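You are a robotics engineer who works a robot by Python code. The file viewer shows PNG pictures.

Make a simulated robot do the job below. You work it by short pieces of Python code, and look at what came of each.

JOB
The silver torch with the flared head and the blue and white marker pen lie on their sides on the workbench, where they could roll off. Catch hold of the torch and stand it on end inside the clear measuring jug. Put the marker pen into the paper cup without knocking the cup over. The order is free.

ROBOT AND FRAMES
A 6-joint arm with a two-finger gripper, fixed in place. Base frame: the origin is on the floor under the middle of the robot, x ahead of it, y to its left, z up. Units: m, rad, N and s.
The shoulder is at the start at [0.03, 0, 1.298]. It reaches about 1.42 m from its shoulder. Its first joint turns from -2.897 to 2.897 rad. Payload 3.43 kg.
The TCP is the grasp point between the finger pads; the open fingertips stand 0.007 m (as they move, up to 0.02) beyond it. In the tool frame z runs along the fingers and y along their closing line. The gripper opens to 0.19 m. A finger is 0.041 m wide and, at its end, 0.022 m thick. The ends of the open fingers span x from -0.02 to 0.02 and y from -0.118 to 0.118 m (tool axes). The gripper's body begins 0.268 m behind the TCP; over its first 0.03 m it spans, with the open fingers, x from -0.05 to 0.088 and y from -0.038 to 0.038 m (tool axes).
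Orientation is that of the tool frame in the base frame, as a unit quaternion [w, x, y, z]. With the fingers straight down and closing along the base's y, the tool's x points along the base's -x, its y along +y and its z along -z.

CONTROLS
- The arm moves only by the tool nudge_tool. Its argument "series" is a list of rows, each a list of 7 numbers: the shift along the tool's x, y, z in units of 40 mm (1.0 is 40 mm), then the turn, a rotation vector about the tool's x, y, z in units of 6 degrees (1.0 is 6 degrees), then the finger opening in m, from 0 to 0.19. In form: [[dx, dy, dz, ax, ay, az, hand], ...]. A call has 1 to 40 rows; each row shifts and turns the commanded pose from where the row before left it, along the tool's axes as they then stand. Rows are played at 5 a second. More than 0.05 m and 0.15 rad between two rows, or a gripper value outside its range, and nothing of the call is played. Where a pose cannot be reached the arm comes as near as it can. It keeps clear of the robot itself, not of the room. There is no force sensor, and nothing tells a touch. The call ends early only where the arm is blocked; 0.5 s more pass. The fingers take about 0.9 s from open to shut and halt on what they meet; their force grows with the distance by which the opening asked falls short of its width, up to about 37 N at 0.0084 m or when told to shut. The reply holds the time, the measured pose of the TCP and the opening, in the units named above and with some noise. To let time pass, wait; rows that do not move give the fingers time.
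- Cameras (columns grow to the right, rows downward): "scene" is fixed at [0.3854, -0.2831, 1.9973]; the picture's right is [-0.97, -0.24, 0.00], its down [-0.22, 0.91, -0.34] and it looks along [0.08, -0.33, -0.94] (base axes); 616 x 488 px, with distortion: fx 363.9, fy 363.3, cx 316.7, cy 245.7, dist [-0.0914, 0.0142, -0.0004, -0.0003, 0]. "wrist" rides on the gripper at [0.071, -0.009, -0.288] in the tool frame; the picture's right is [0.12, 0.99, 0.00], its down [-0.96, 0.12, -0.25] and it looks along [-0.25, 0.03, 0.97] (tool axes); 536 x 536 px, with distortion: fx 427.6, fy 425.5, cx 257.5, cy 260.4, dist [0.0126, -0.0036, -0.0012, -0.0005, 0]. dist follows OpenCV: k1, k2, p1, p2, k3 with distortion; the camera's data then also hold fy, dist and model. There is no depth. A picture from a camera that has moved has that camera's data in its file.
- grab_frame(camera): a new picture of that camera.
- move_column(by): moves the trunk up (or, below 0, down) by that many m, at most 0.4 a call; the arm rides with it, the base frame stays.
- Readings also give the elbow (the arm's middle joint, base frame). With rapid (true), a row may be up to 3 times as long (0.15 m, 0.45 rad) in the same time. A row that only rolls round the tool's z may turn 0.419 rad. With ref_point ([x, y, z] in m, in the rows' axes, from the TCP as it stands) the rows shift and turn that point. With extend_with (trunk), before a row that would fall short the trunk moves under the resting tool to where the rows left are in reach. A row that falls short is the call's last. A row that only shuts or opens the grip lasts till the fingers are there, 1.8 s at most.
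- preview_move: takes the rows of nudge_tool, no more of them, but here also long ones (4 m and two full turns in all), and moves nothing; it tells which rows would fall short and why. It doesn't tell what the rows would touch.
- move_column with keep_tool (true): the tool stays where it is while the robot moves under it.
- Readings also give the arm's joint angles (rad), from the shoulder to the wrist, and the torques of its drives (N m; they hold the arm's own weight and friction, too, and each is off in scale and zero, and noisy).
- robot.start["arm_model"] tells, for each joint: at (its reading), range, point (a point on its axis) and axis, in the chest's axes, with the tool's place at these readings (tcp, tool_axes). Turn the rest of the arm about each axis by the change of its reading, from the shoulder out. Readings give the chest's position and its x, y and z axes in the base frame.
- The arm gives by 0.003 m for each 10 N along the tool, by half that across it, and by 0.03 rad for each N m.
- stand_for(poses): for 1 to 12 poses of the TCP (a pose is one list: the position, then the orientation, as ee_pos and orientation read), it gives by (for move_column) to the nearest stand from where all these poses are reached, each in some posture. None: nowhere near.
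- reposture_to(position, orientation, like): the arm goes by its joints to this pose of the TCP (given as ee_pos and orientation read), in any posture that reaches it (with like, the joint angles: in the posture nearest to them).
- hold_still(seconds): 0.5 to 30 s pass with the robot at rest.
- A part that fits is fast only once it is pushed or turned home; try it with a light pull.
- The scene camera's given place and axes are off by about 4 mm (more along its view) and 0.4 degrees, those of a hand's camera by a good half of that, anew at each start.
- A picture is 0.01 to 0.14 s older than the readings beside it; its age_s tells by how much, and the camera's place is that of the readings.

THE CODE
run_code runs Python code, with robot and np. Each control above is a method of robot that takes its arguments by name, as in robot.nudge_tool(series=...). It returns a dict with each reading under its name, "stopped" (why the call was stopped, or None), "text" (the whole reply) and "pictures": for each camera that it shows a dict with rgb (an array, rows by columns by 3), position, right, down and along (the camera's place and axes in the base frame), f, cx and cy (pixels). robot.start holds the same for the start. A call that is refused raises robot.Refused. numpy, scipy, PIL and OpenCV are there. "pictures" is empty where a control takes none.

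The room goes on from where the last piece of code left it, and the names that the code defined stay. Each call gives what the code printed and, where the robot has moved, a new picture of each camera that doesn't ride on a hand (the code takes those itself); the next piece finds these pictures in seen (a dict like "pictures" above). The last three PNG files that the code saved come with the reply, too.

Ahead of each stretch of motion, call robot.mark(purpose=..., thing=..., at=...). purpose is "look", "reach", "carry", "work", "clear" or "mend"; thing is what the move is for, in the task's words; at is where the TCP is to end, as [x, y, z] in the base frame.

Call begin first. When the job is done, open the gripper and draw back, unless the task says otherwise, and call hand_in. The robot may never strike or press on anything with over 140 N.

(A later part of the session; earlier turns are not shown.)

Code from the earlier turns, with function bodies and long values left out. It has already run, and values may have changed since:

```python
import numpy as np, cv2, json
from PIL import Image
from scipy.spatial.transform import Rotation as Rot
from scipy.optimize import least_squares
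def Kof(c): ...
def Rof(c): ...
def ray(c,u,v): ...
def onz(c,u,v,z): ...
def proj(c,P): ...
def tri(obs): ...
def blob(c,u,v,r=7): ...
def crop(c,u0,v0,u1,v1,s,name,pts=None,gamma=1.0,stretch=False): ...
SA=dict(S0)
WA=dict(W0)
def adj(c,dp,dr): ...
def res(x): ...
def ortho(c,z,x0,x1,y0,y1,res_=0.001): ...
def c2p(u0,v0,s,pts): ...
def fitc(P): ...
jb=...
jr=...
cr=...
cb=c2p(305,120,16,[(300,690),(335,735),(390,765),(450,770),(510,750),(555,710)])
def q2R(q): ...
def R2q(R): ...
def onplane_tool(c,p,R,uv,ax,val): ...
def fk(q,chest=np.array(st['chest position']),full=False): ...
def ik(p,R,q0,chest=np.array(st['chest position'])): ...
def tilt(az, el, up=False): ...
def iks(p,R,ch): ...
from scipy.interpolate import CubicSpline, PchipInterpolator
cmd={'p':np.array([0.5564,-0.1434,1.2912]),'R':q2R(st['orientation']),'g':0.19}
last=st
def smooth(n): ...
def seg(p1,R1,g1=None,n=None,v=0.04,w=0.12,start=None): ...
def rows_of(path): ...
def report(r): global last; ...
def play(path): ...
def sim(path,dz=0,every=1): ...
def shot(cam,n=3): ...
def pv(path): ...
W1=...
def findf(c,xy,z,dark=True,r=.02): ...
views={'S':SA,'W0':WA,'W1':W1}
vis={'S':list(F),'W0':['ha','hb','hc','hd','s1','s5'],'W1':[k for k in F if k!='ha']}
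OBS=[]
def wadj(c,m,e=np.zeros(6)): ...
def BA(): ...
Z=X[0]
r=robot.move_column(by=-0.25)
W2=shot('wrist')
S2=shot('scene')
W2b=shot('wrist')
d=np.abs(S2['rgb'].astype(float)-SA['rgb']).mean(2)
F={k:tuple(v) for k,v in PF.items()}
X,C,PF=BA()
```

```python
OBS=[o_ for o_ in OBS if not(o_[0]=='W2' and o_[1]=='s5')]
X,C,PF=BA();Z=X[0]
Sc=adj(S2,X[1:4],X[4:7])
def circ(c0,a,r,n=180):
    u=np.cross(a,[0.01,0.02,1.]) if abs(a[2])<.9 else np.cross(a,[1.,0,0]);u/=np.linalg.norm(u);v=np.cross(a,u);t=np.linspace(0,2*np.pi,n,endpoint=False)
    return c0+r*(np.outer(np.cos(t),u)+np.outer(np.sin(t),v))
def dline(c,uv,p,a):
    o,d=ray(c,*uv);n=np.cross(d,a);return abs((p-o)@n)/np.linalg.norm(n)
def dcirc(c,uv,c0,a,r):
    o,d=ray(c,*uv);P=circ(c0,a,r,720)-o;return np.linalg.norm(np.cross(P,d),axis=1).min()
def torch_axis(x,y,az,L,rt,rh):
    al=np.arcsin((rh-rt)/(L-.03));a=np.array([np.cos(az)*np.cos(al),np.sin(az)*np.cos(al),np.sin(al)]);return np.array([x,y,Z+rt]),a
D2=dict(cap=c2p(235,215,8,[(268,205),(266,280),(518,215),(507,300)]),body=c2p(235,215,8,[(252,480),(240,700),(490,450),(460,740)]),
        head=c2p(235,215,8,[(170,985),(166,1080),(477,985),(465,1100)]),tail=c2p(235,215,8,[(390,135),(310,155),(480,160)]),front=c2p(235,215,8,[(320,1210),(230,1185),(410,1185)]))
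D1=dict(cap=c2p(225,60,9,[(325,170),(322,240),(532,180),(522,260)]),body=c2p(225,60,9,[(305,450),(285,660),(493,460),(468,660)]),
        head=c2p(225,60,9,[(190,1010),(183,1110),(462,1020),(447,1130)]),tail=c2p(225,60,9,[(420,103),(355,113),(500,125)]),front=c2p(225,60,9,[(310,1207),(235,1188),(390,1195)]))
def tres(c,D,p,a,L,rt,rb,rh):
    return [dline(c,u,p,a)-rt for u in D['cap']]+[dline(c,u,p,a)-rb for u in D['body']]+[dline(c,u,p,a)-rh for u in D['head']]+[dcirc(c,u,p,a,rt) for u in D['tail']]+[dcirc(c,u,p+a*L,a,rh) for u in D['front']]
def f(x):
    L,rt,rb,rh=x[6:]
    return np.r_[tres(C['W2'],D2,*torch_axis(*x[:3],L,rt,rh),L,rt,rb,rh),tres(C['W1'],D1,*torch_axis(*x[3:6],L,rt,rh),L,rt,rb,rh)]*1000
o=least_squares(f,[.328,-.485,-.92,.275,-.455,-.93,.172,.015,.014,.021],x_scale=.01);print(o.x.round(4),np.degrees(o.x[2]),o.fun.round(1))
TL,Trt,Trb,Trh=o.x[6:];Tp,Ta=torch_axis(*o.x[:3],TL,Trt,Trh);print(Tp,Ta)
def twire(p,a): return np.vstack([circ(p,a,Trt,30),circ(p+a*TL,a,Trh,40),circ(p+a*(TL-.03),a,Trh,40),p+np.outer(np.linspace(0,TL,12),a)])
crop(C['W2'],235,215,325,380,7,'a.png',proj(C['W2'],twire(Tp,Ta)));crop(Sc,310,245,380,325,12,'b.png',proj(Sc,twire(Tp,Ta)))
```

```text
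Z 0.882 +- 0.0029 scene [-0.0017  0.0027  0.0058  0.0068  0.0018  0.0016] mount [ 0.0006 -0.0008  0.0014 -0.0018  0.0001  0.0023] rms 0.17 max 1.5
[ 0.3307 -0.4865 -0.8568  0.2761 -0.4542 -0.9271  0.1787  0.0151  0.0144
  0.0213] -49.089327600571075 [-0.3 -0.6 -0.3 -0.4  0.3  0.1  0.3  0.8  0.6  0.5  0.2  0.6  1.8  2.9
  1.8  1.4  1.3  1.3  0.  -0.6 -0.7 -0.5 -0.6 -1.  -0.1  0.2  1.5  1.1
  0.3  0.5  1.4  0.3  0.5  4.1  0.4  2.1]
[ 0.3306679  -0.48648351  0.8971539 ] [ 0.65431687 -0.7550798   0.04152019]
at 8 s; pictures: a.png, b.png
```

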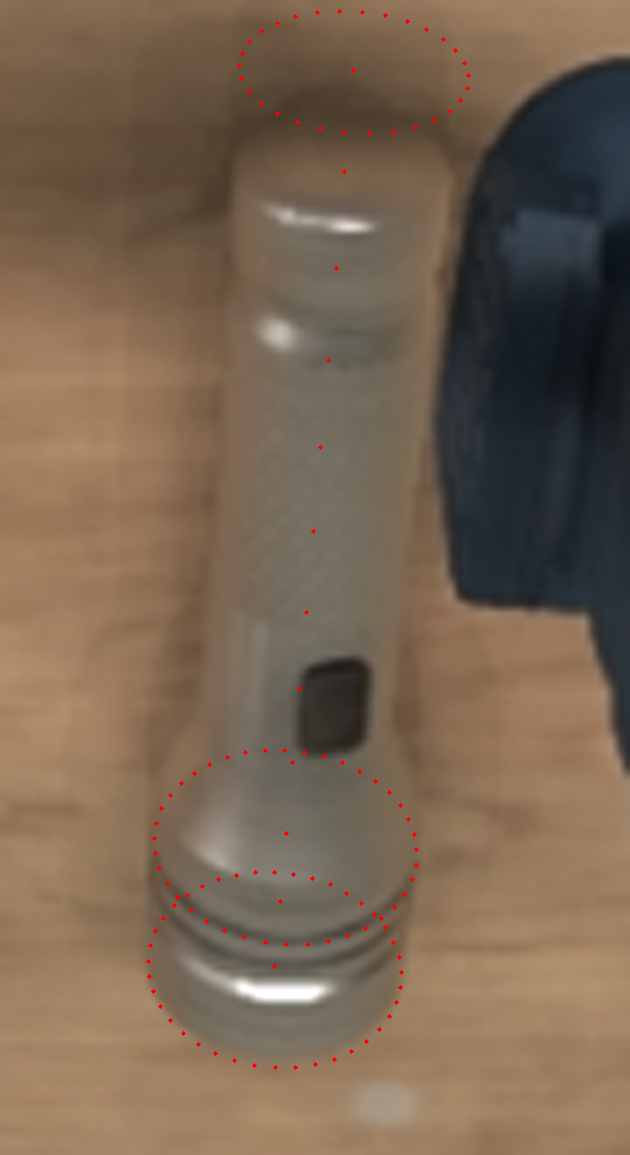

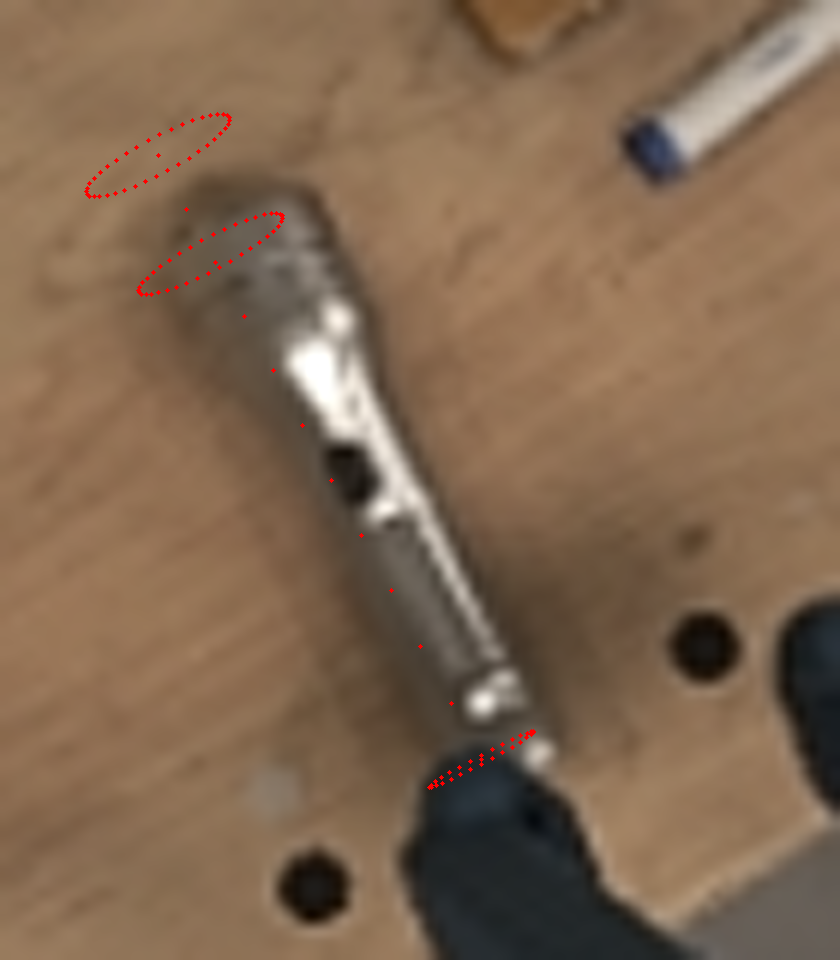

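```python
for k in('hd','he','s1'):
    print(k,proj(Sc,[*PF[k],Z])[0].round(2),findf(Sc,PF[k],Z,k[0]=='h',.015)[0].round(2))
sw2=c2p(235,215,8,[(382,806)])[0];sws=c2p(310,245,12,[(350,474)])[0]
print('now',tri([(C['W2'],*sw2),(Sc,*sws)]))
print('before',tri([(C['W1'],*c2p(225,60,9,[(386,770)])[0]),(C['S'],*c2p(325,220,12,[(333,915)])[0])]))
S3=shot('scene',6);W3=shot('wrist',4)
print(last['time_s'],W3['position'],W2b['position'])
crop(S3,310,245,380,325,12,'b.png');crop(W3,215,195,345,400,6,'a.png')
```

```text
hd [335.8  318.44] [335.72 318.48]
he [368.31 298.44] [368.21 298.41]
s1 [332.33 310.65] [332.21 310.65]
now (array([ 0.37982364, -0.53946615,  0.94425503]), [0.00035049025582787707, 0.00035049025582773764])
before (array([ 0.33139432, -0.52110212,  0.91545133]), [0.00019960620494521985, 0.00019960620494510032])
8.4 [ 0.1701 -0.3279  1.2269] [ 0.1701 -0.3279  1.2269]
at 8 s; pictures: b.png, a.png
```

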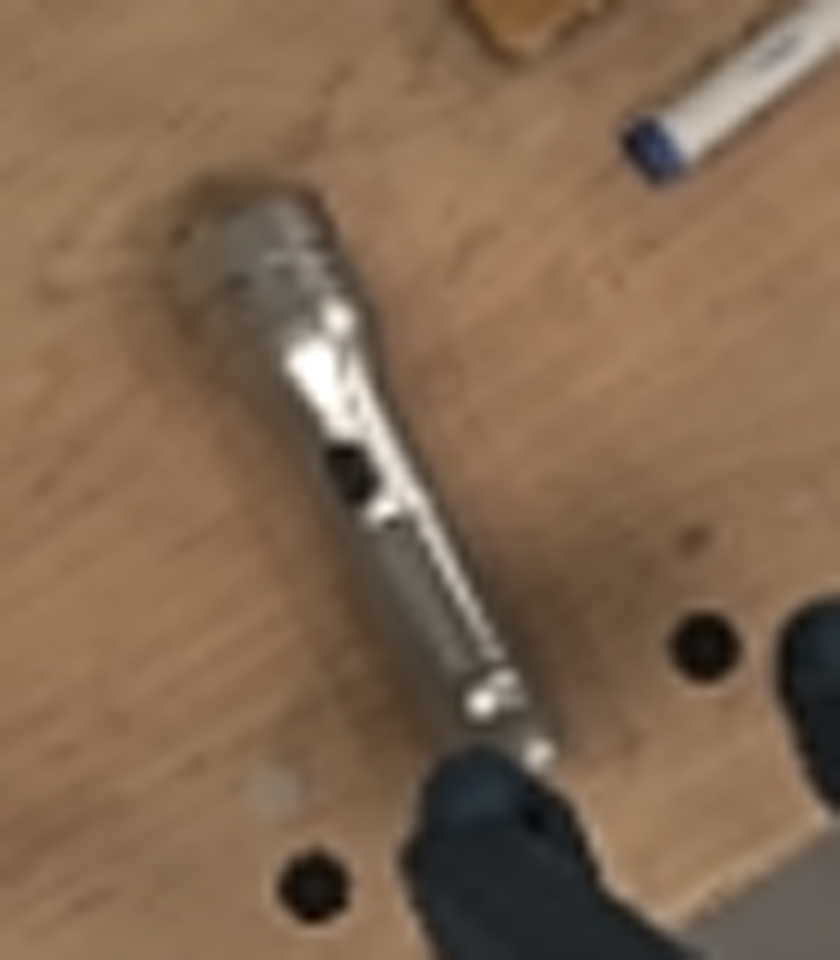

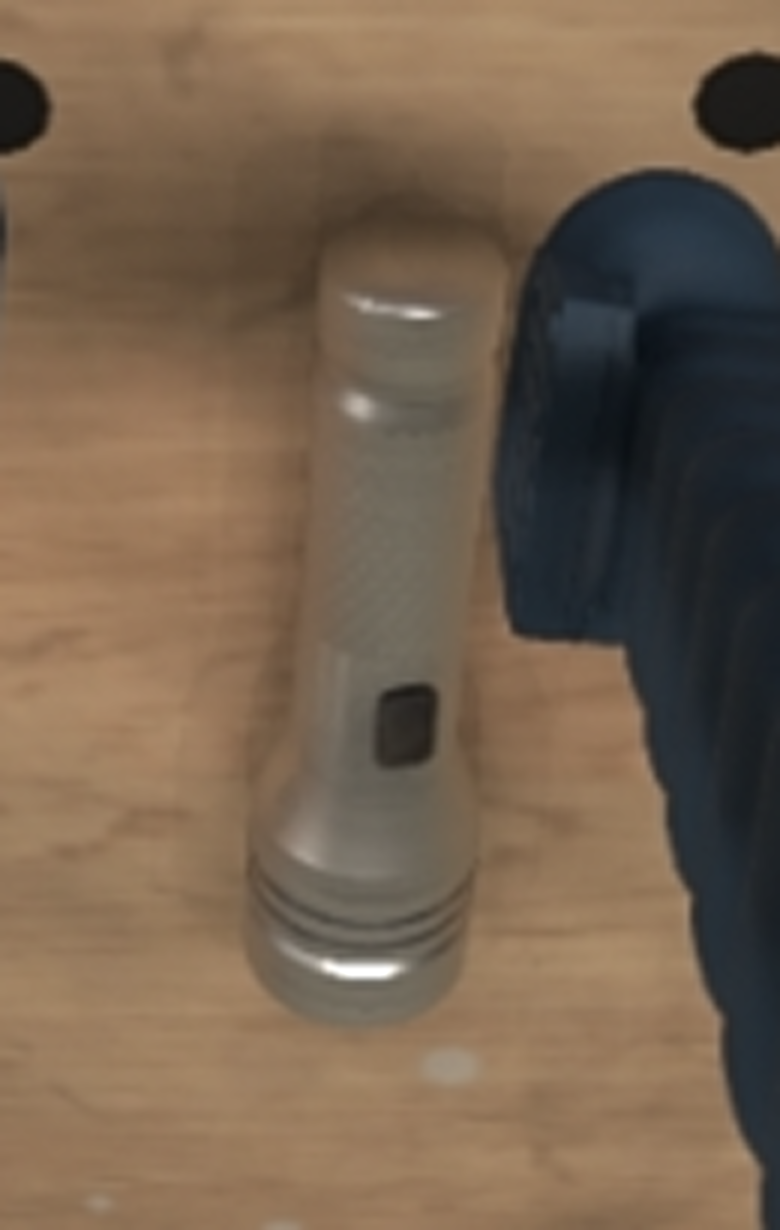

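```python
r=robot.hold_still(seconds=1.0);report(r)
S3=shot('scene',6);W3=shot('wrist',4)
crop(S3,300,235,380,325,11,'b.png');crop(W3,215,195,345,400,6,'a.png')
```

```text
stopped None t 9.4 pos [0.2853, -0.4731, 0.9967] err [-0.0027 -0.0009  0.0016] rot err deg [-0.2  -0.11  0.16] grip 0.0596
  q [1.143, -0.059, 0.0, 2.349, 0.216, 0.431, -0.391] tau [-1.7, -9.71, 1.39, -20.41, 0.5, -0.58, -0.08] chest [0.0007, -0.0, 1.0496]
at 9 s; pictures: scene, b.png, a.png
```

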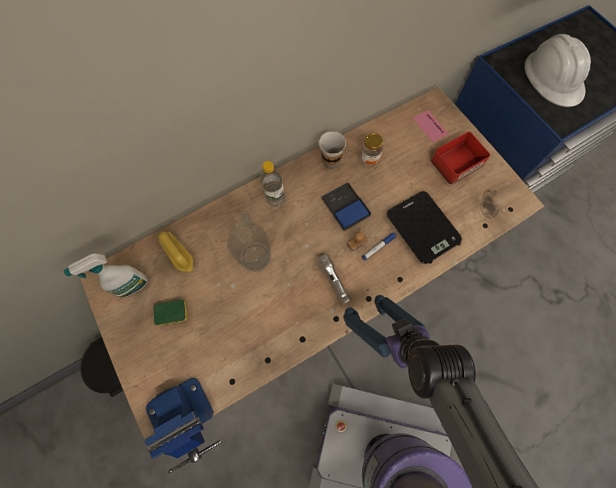

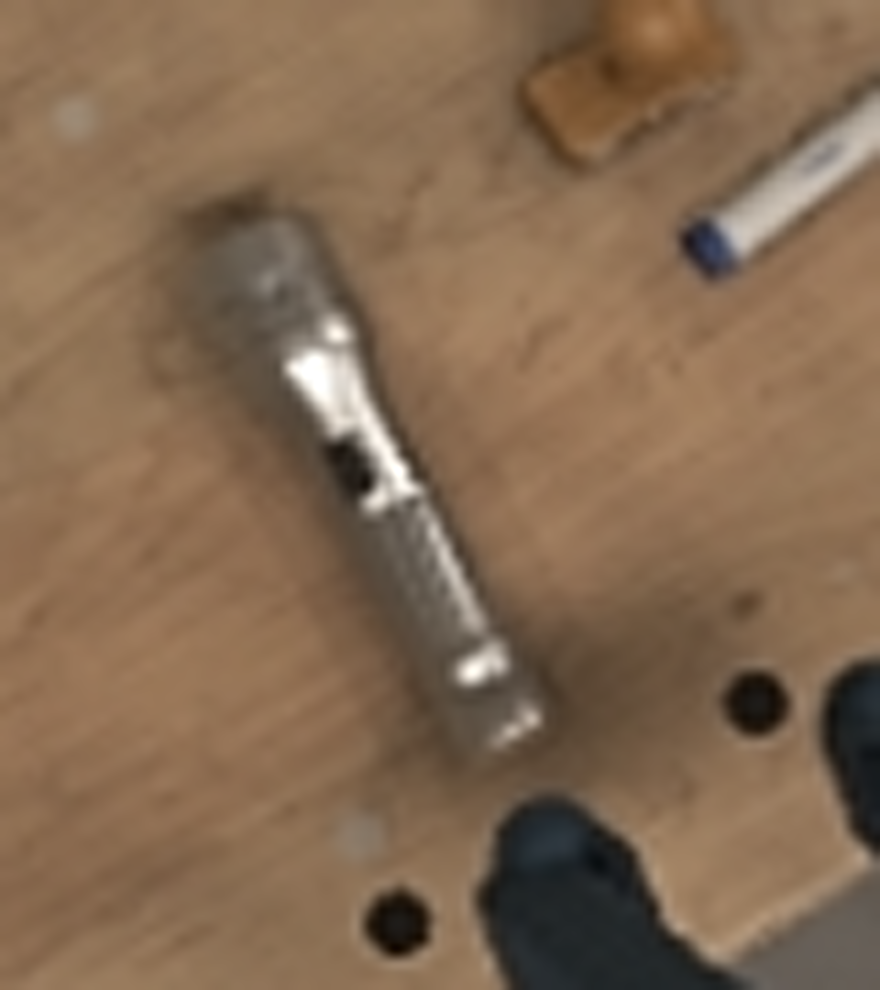

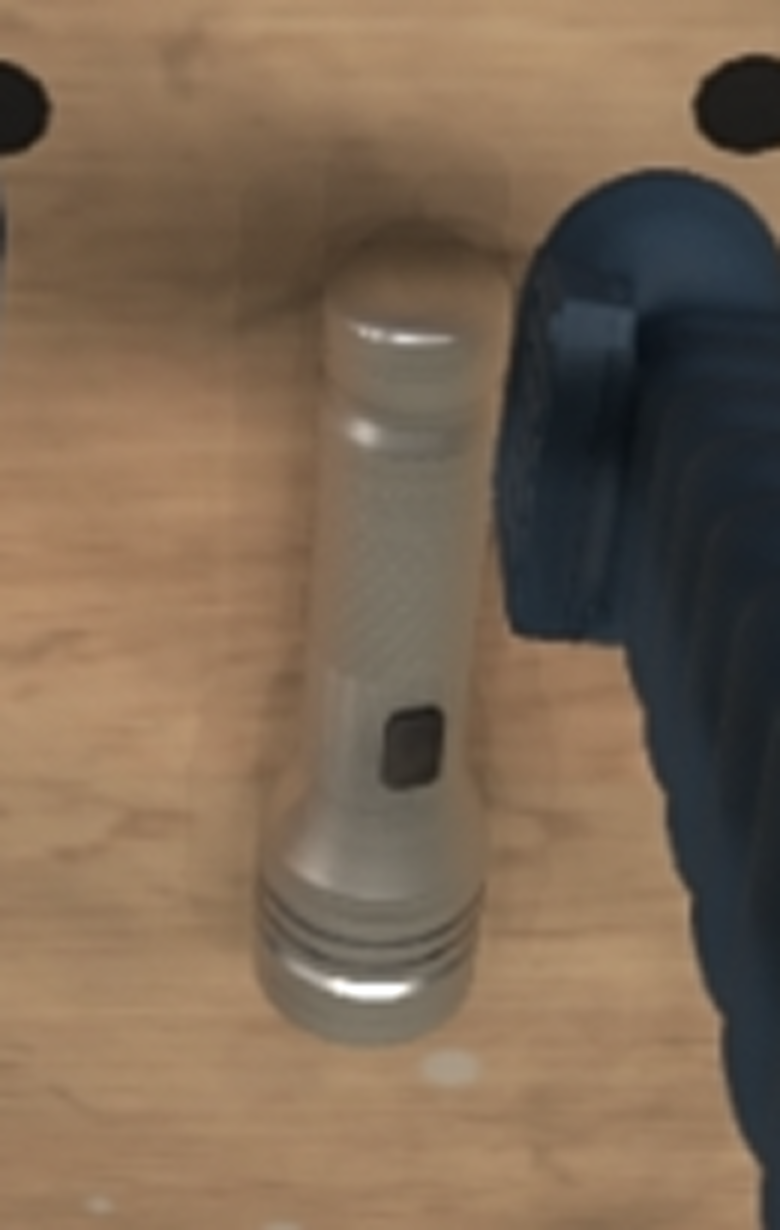

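```python
Sc=adj(S3,X[1:4],X[4:7]);Wc=wadj(W3,X[7:13],X[25:31])
for k in('hd','hc','hf'): print(k,(proj(Wc,[*PF[k],Z])[0]-findf(Wc,PF[k],Z,True,.015)[0]).round(2))
print('now',tri([(Wc,*c2p(215,195,6,[(412,747)])[0]),(Sc,*c2p(300,235,11,[(350,466)])[0])]))
D3=dict(cap=c2p(215,195,6,[(324,305),(322,360),(514,310),(505,375)]),body=c2p(215,195,6,[(312,520),(304,680),(490,520),(473,700)]),
        head=c2p(215,195,6,[(256,880),(253,950),(487,880),(477,970)]),tail=c2p(215,195,6,[(420,243),(360,257),(485,264)]),front=c2p(215,195,6,[(365,1047),(300,1028),(435,1025)]))
def f(x):
    L,rt,rb,rh=x[6:]
    return np.r_[tres(Wc,D3,*torch_axis(*x[:3],L,rt,rh),L,rt,rb,rh),tres(C['W1'],D1,*torch_axis(*x[3:6],L,rt,rh),L,rt,rb,rh)]*1000
o=least_squares(f,[.346,-.502,-.86,.277,-.455,-.93,.168,.015,.014,.021],x_scale=.01);print(o.x.round(4),np.degrees(o.x[2]),o.fun.round(1))
TL,Trt,Trb,Trh=o.x[6:];Tp,Ta=torch_axis(*o.x[:3],TL,Trt,Trh);print(Tp,Ta)
crop(Wc,235,215,325,380,7,'a.png',proj(Wc,twire(Tp,Ta)));crop(Sc,300,235,380,325,11,'b.png',proj(Sc,twire(Tp,Ta)))
crop(C['W1'],225,60,305,205,7,'c.png',proj(C['W1'],twire(*torch_axis(*o.x[3:6],TL,Trt,Trh))))
```

```text
hd [ 0.08 -0.05]
hc [0.03 0.05]
hf [ 0.02 -0.03]
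now (array([ 0.40626522, -0.56382717,  0.91507498]), [0.0003359948617213882, 0.0003359948617213742])
[ 0.3458 -0.5021 -0.8522  0.2759 -0.4536 -0.9303  0.1592  0.0149  0.0146
  0.0218] -48.82912315266881 [ 0.3  0.2  0.3 -0.   0.6  0.3  0.4  0.9  0.1  0.1  0.1  0.3  0.1  0.8
  0.5  0.4  0.4  1.2  0.4 -0.3 -0.5 -0.4 -0.8 -1.3 -0.3  0.1  0.7  0.2
  0.1  0.3  1.   0.1  0.1  0.8  0.8  0.5]
[ 0.34576631 -0.50208633  0.89688851] [ 0.65736169 -0.75166878  0.05356912]
at 9 s; pictures: a.png, b.png, c.png
```

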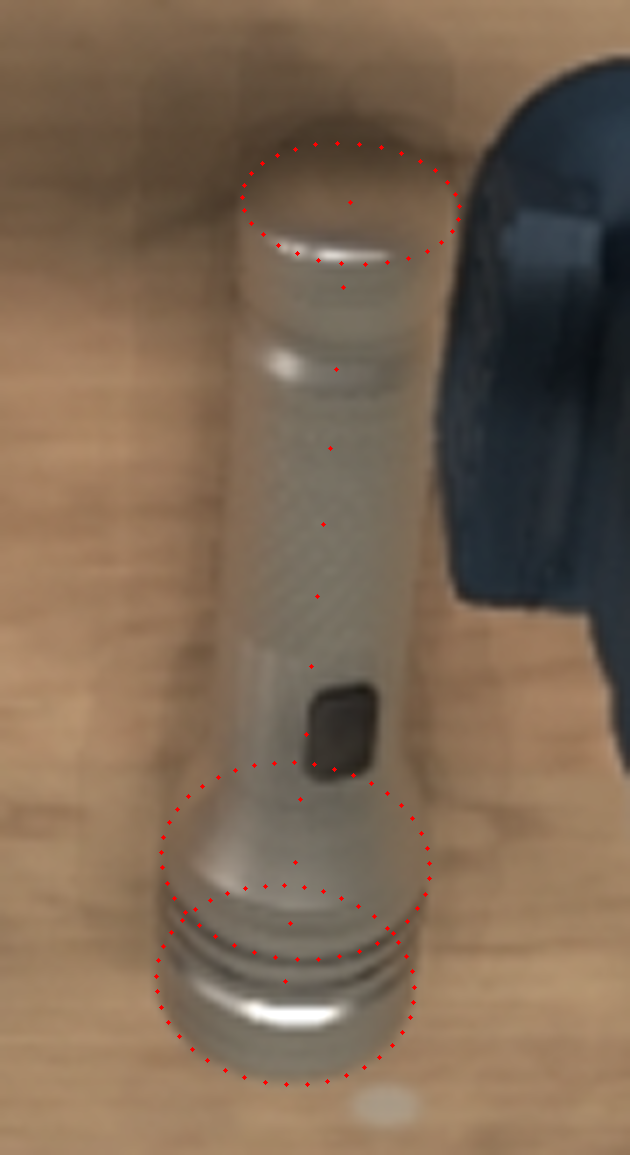

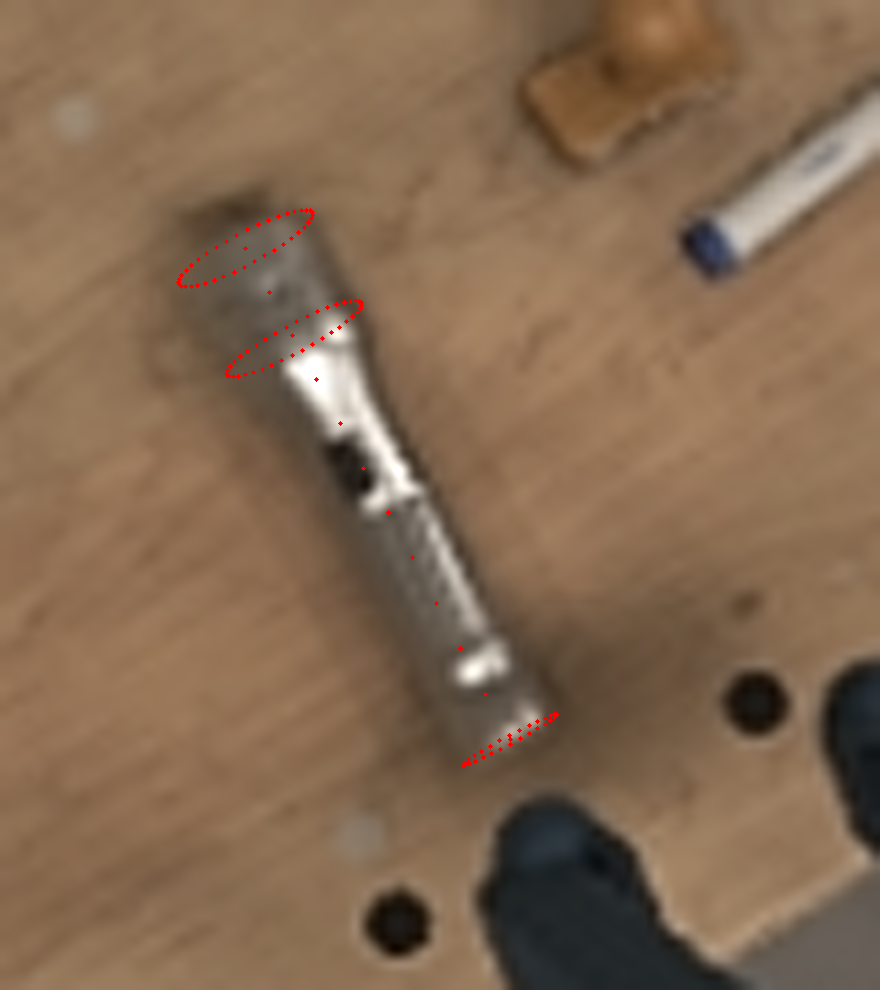

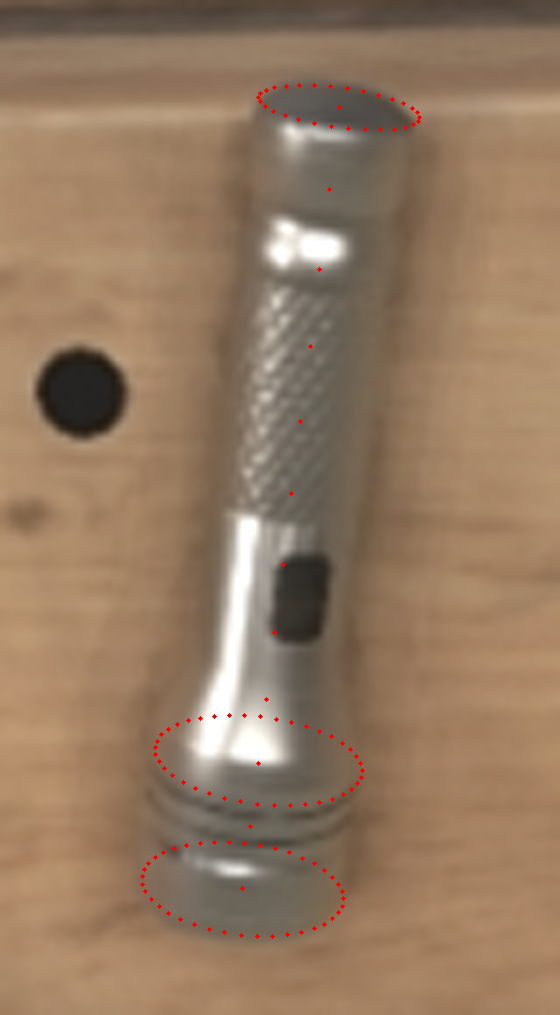

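```python
Sj=C['S']
print('jug base',fitc([onz(Sj,*p,Z+.004) for p in jb]))
for h in(.12,.13,.135,.14,.145,.15): print(h,fitc([onz(Sj,*p,Z+h) for p in jr]))
print('cup base',fitc([onz(Sj,*p,Z) for p in cb]))
for h in(.10,.105,.11,.12): print(h,fitc([onz(Sj,*p,Z+h) for p in cr]))
Jc,Jr,_=fitc([onz(Sj,*p,Z+.004) for p in jb]);up=np.array([0,0,1.])
pts=np.vstack([circ(np.r_[Jc,Z+.004],up,Jr,40),circ(np.r_[Jc,Z+.138],up,.0605,60)])
crop(C['W1'],350,240,470,390,8,'a.png',proj(C['W1'],pts),stretch=True)
crop(Sj,215,200,285,280,13,'b.png',proj(Sj,pts),stretch=True)
crop(Wc,280,210,340,320,10,'c.png',gamma=.5)
ch=np.array(last['chest position'])
for el in(48,50,52,55,58,60):
    print(el,iks(Tp+.02*Ta+[0,0,.013],tilt(-48.8,el),ch))
```

```text
jug base (array([ 0.6616, -0.5788]), np.float64(0.0402), np.float64(0.0008))
0.12 (array([ 0.6682, -0.5846]), np.float64(0.0618), np.float64(0.0009))
0.13 (array([ 0.6654, -0.5816]), np.float64(0.0612), np.float64(0.0009))
0.135 (array([ 0.664 , -0.5801]), np.float64(0.0609), np.float64(0.0009))
0.14 (array([ 0.6625, -0.5785]), np.float64(0.0606), np.float64(0.0009))
0.145 (array([ 0.6611, -0.577 ]), np.float64(0.0603), np.float64(0.0009))
0.15 (array([ 0.6597, -0.5755]), np.float64(0.06), np.float64(0.0009))
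cup base (array([ 0.5032, -0.9917]), np.float64(0.0313), np.float64(0.0001))
0.1 (array([ 0.5063, -0.9967]), np.float64(0.046), np.float64(0.0006))
0.105 (array([ 0.5057, -0.9932]), np.float64(0.0457), np.float64(0.0006))
0.11 (array([ 0.5051, -0.9897]), np.float64(0.0455), np.float64(0.0006))
0.12 (array([ 0.5039, -0.9826]), np.float64(0.0451), np.float64(0.0006))
48 [([1.13, 0.18, 0.0, 2.6, -0.5, -0.39, 0.26], False), ([1.13, 0.18, 0.0, 2.6, 2.64, 0.39, -2.88], False)]
50 [([1.12, 0.17, 0.0, 2.57, -0.57, -0.32, 0.34], True), ([1.12, 0.17, 0.0, 2.57, 2.57, 0.32, -2.8], False)]
52 [([1.11, 0.16, 0.0, 2.53, -0.68, -0.25, 0.45], True), ([1.11, 0.16, 0.0, 2.53, 2.47, 0.25, -2.69], True)]
55 [([1.1, 0.16, 0.0, 2.49, 2.17, 0.17, -2.38], True), ([1.1, 0.16, 0.0, 2.48, -0.97, -0.17, 0.76], True)]
58 [([1.09, 0.16, 0.0, 2.44, -1.58, -0.12, 1.38], True), ([1.09, 0.16, 0.0, 2.44, 1.56, 0.12, -1.77], True)]
60 [([1.08, 0.16, 0.0, 2.4, -2.08, -0.13, 1.89], True), ([1.08, 0.16, 0.0, 2.4, 1.06, 0.13, -1.25], True)]
at 9 s; pictures: a.png, b.png, c.png
```

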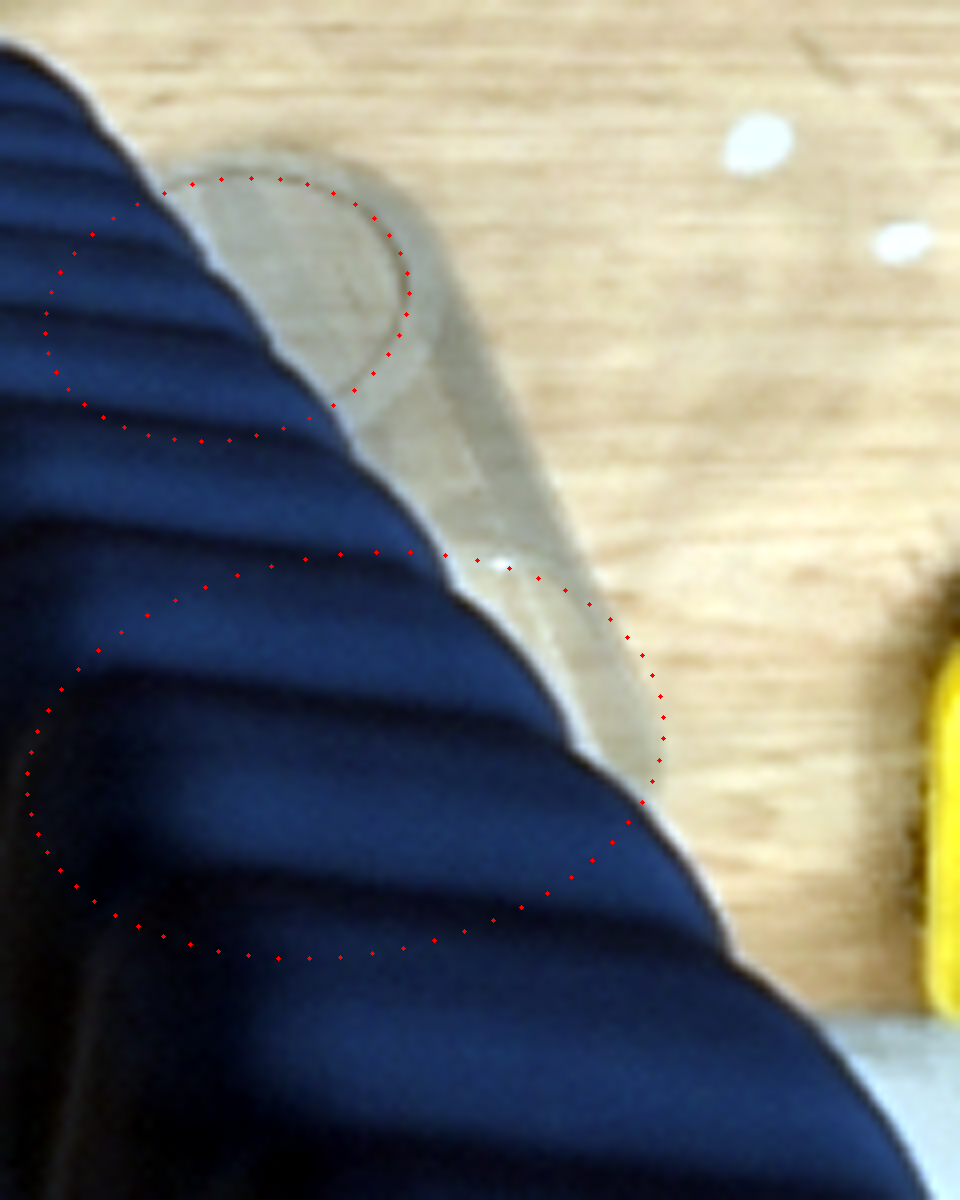

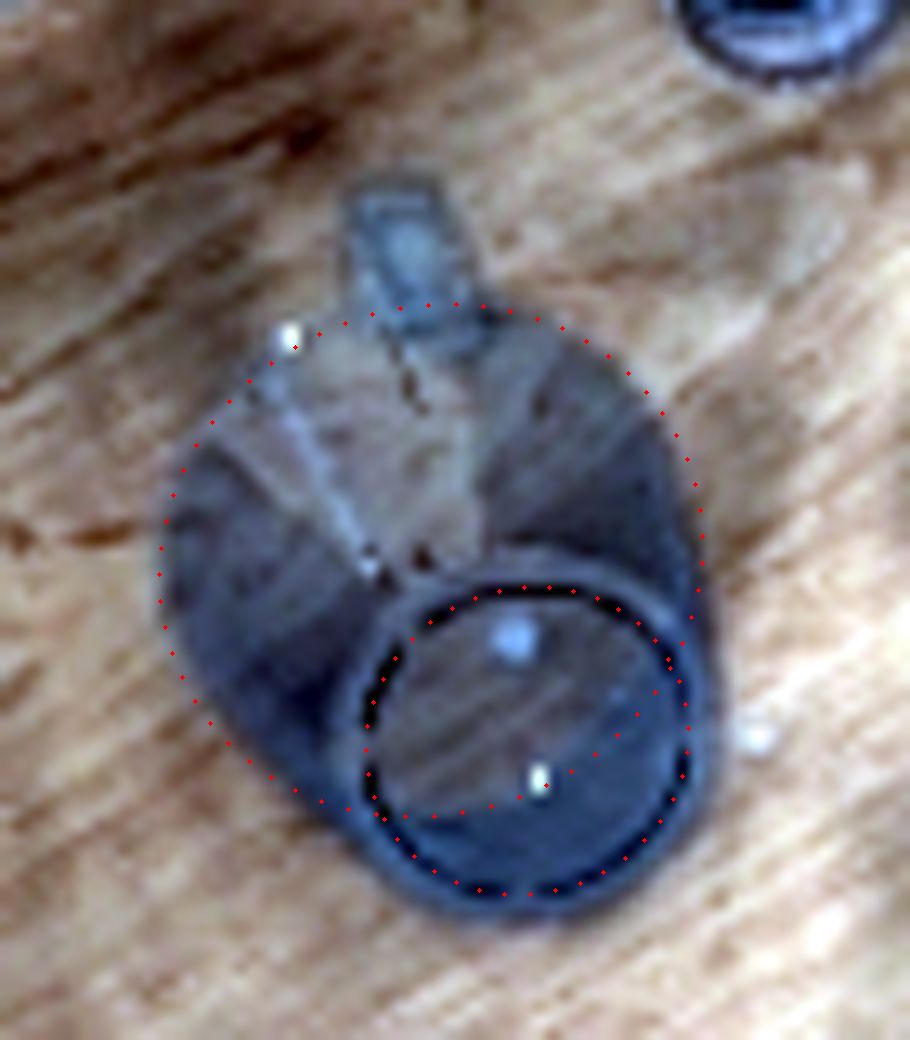

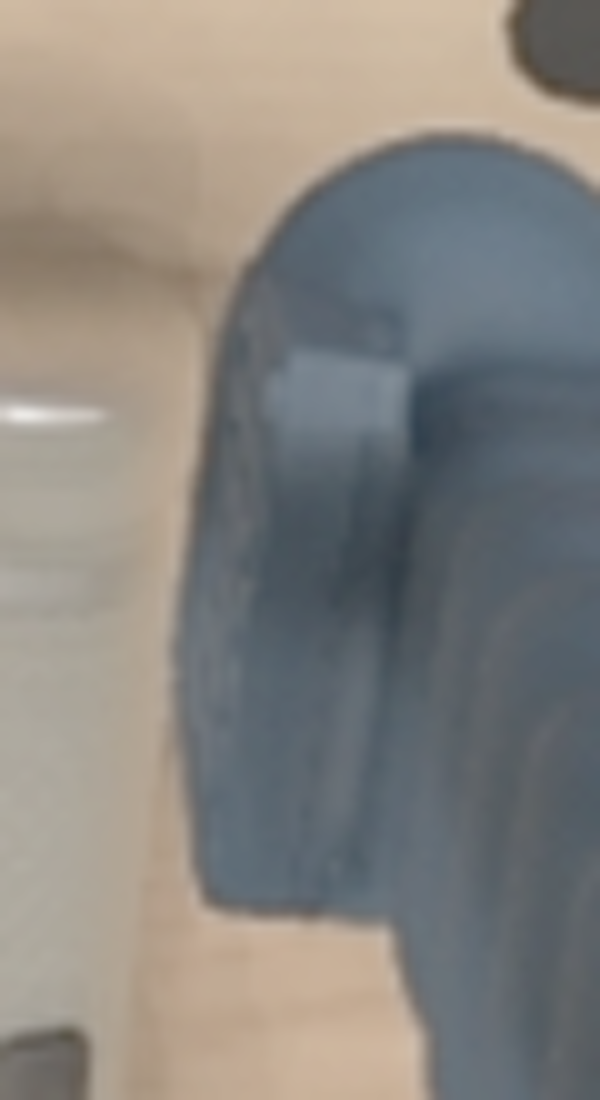

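```python
pn=np.array(last['ee_pos']);Rn=q2R(last['orientation'])
# outer upper edge of the finger bodies for assumed half widths
for pt in[(415,562),(380,590),(280,690),(130,870),(880,618),(920,660),(1000,760),(1105,900)]:
    uv=c2p(0,0,2.5,[pt])[0];print(pt,[onplane_tool(Wc,pn,Rn,uv,0,x).round(3).tolist() for x in(.012,.016,.02)])
def finger_pts(g,xh=.0205):
    P=[]
    for z in np.arange(-.15,.0201,.002):
        yo=g/2+(.022 if z>-.015 else .029+(z+.015)*.03); 
        for y in np.linspace(g/2,yo,8):
            for sg in(1,-1): P.append([-xh,sg*y,z])
        for x in np.linspace(-xh,xh,8):
            for sg in(1,-1): P.append([x,sg*yo,z])
    return np.array(P)
def jugclear(elp,s,off,g,d=.013,H=.14):
    R=tilt(0,elp,True);T=np.array([off-d,0,.004+.16-s]);P=finger_pts(g)@R.T+T
    r=np.hypot(P[:,0],P[:,1]);rw=.0595-(H-np.minimum(P[:,2],H))*.1
    dist=np.hypot(np.maximum(np.abs(r-rw)-.0015,0),np.maximum(P[:,2]-H,0));return dist.min()
for el in(50,55,60):
    for s in(.012,.016):
        print(el,s,[[round(jugclear(87-el,s,off,g)*1000,1) for g in(.03,.04)] for off in(0,.008)])
```

```text
(415, 562) [[0.012, -0.065, 0.021], [0.016, -0.06, -0.0], [0.02, -0.056, -0.021]]
(380, 590) [[0.012, -0.064, -0.022], [0.016, -0.06, -0.04], [0.02, -0.056, -0.058]]
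(280, 690) [[0.012, -0.061, -0.11], [0.016, -0.057, -0.122], [0.02, -0.053, -0.134]]
(130, 870) [[0.012, -0.055, -0.178], [0.016, -0.051, -0.185], [0.02, -0.048, -0.193]]
(880, 618) [[0.012, 0.071, 0.016], [0.016, 0.066, -0.004], [0.02, 0.06, -0.025]]
(920, 660) [[0.012, 0.07, -0.032], [0.016, 0.065, -0.049], [0.02, 0.06, -0.067]]
(1000, 760) [[0.012, 0.066, -0.104], [0.016, 0.061, -0.117], [0.02, 0.056, -0.129]]
(1105, 900) [[0.012, 0.062, -0.159], [0.016, 0.058, -0.167], [0.02, 0.053, -0.176]]
50 0.012 [[np.float64(5.3), np.float64(4.4)], [np.float64(7.1), np.float64(5.3)]]
50 0.016 [[np.float64(1.3), np.float64(1.3)], [np.float64(4.6), np.float64(1.4)]]
55 0.012 [[np.float64(3.1), np.float64(3.1)], [np.float64(5.9), np.float64(3.2)]]
55 0.016 [[np.float64(0.2), np.float64(0.0)], [np.float64(3.2), np.float64(0.2)]]
60 0.012 [[np.float64(1.3), np.float64(1.0)], [np.float64(4.5), np.float64(1.6)]]
60 0.016 [[np.float64(0.0), np.float64(0.0)], [np.float64(1.6), np.float64(0.0)]]
at 9 s; pictures: none, as the robot has not moved
```

```python
for el in(55,58,60): print(el,[[round(float(jugclear(87-el,.010,off,g,d=.0095))*1000,1) for g in(.03,.038,.045)] for off in(0,.008,.012)])
cmd['p']=np.array(last['ee_pos'])+[.0005,.0001,-.0004]
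Rt=tilt(np.degrees(o.x[2]),58);Gt=Tp+.010*Ta;Gt[2]=Z+.025
def spline(way,n,g1=None):
    # way: list of (p,R); smooth timing along a spline through them, beginning at the commanded pose
    P=np.array([cmd['p']]+[w_[0] for w_ in way]);Rs=Rot.from_matrix([cmd['R']]+[w_[1] for w_ in way])
    from scipy.spatial.transform import RotationSpline
    d=np.maximum(np.linalg.norm(np.diff(P,axis=0),axis=1)/.04,(Rs[:-1].inv()*Rs[1:]).magnitude()/.12);u=np.r_[0,np.cumsum(d)];u/=u[-1]
    G=[cmd['g']]+[(w_[2] if len(w_)>2 else cmd['g']) for w_ in way]
    s=smooth(n);s[-1]=1;cs=PchipInterpolator(u,P);rs=RotationSpline(u,Rs)
    return [(cs(t),rs(t).as_matrix(),float(np.interp(t,u,G))) for t in s]
pre=Gt-.015*Rt[:,2]+[0,0,.025]
path=seg(pre,Rt,.06,n=9);sim(path)
full=path+seg(Gt,Rt,.06,n=6,start=path[-1]);sim(full,every=20)
t=pv(full);print(t)
if t.startswith('every row'):
    robot.mark(purpose='reach',thing='silver torch',at=Gt.tolist())
    play(path);W4=shot('wrist');Wc=wadj(W4,X[7:13])
    crop(Wc,130,150,400,480,4,'a.png',proj(Wc,np.vstack([twire(Tp,Ta)]+[[*PF[k],Z] for k in PF])))
```

```text
55 [[5.7, 5.1, 5.0], [8.6, 6.2, 5.1], [10.2, 7.3, 5.5]]
58 [[4.7, 3.8, 3.8], [7.9, 5.3, 3.9], [9.5, 6.7, 4.4]]
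60 [[4.2, 3.0, 3.0], [7.4, 4.9, 3.1], [8.9, 6.3, 3.8]]
0 [ 0.288 -0.474  0.995] [ 1.14 -0.05  0.    2.35  0.22  0.42 -0.4 ] True dq 0.01
1 [ 0.294 -0.477  0.99 ] [ 1.14 -0.04  0.    2.36  0.25  0.39 -0.42] True dq 0.03
2 [ 0.302 -0.481  0.983] [ 1.13 -0.03  0.    2.37  0.29  0.35 -0.47] True dq 0.05
3 [ 0.311 -0.486  0.975] [ 1.12 -0.01  0.    2.39  0.36  0.3  -0.54] True dq 0.07
4 [ 0.322 -0.491  0.966] [ 1.12  0.01  0.    2.4   0.46  0.26 -0.65] True dq 0.1
5 [ 0.331 -0.496  0.958] [ 1.11  0.04  0.    2.41  0.59  0.21 -0.79] True dq 0.14
6 [ 0.339 -0.5    0.951] [ 1.1   0.06  0.    2.42  0.75  0.18 -0.95] True dq 0.17
7 [ 0.345 -0.503  0.947] [ 1.1   0.07  0.    2.43  0.9   0.16 -1.1 ] True dq 0.15
8 [ 0.347 -0.504  0.945] [ 1.1   0.08  0.    2.43  0.96  0.16 -1.17] True dq 0.06
0 [ 0.288 -0.474  0.995] [ 1.14 -0.05  0.    2.35  0.22  0.42 -0.4 ] True dq 0.01
14 [ 0.352 -0.51   0.907] [ 1.09  0.15  0.    2.46  1.7   0.13 -1.91] True dq 0.06
every row is in reach
stopped None t 11.7 pos [0.3484, -0.5033, 0.9443] err [ 0.0013  0.0003 -0.0004] rot err deg [-0.06  0.22 -0.41] grip 0.0596
  q [1.091, 0.073, 0.0, 2.428, 0.902, 0.154, -1.096] tau [-1.19, -12.9, 1.82, -17.57, 0.58, -0.24, -0.04] chest [0.0007, 0.0001, 1.0496]
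at 12 s; pictures: scene, a.png
```

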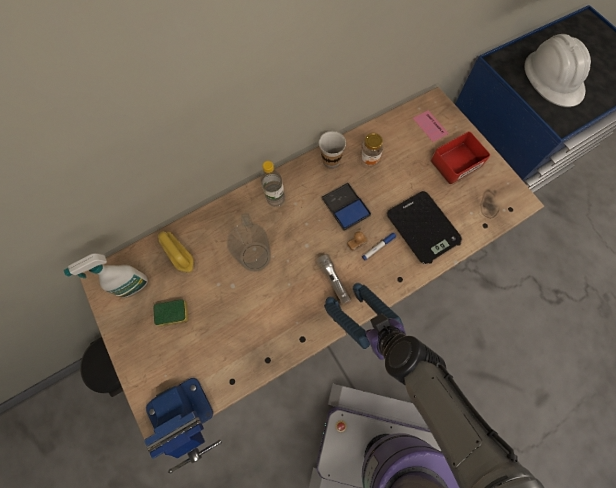

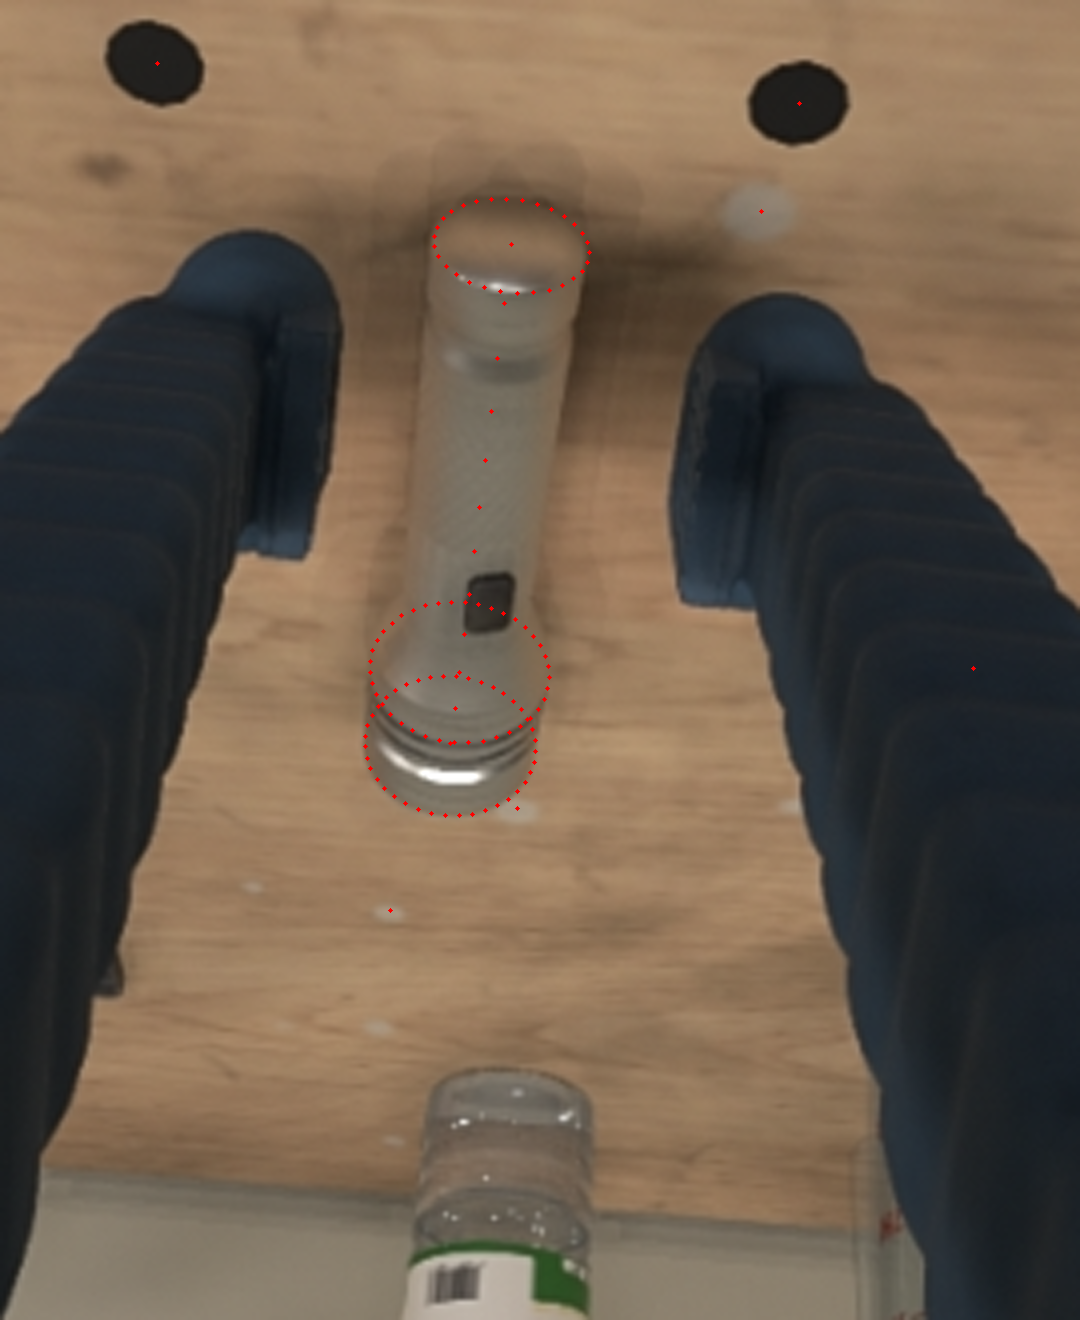

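```python
Gc=Gt-np.array([.0008,.0002,0])
path=seg(Gc,Rt,.05,n=7);path+= [(Gc,Rt,.05)]
r=play(path);rG0=r
path=[(Gc,Rt,.036),(Gc,Rt,.027),(Gc,Rt,0.0),(Gc,Rt,0.0)]
r=play(path);rG=r
W5=shot('wrist');Wc=wadj(W5,X[7:13])
crop(Wc,130,150,400,480,4,'a.png',proj(Wc,np.vstack([twire(Tp,Ta)]+[[*PF[k],Z] for k in PF])))
```

```text
stopped None t 13.5 pos [0.3513, -0.5092, 0.9059] err [-0.0002  0.0006 -0.0011] rot err deg [ 0.06  0.36 -0.11] grip 0.0507
  q [1.089, 0.15, 0.0, 2.457, 1.623, 0.12, -1.826] tau [-0.45, -15.28, 1.93, -16.23, 0.36, 0.42, -0.01] chest [0.0008, -0.0002, 1.0496]
stopped None t 15.1 pos [0.3531, -0.5074, 0.9061] err [ 0.0016  0.0024 -0.0009] rot err deg [ 0.28 -0.02 -0.14] grip 0.0299
  q [1.093, 0.148, 0.0, 2.457, 1.616, 0.126, -1.817] tau [-1.59, -15.58, 1.47, -15.65, 0.57, 0.57, -0.12] chest [0.0008, -0.0001, 1.0495]
at 15 s; pictures: scene, a.png
```

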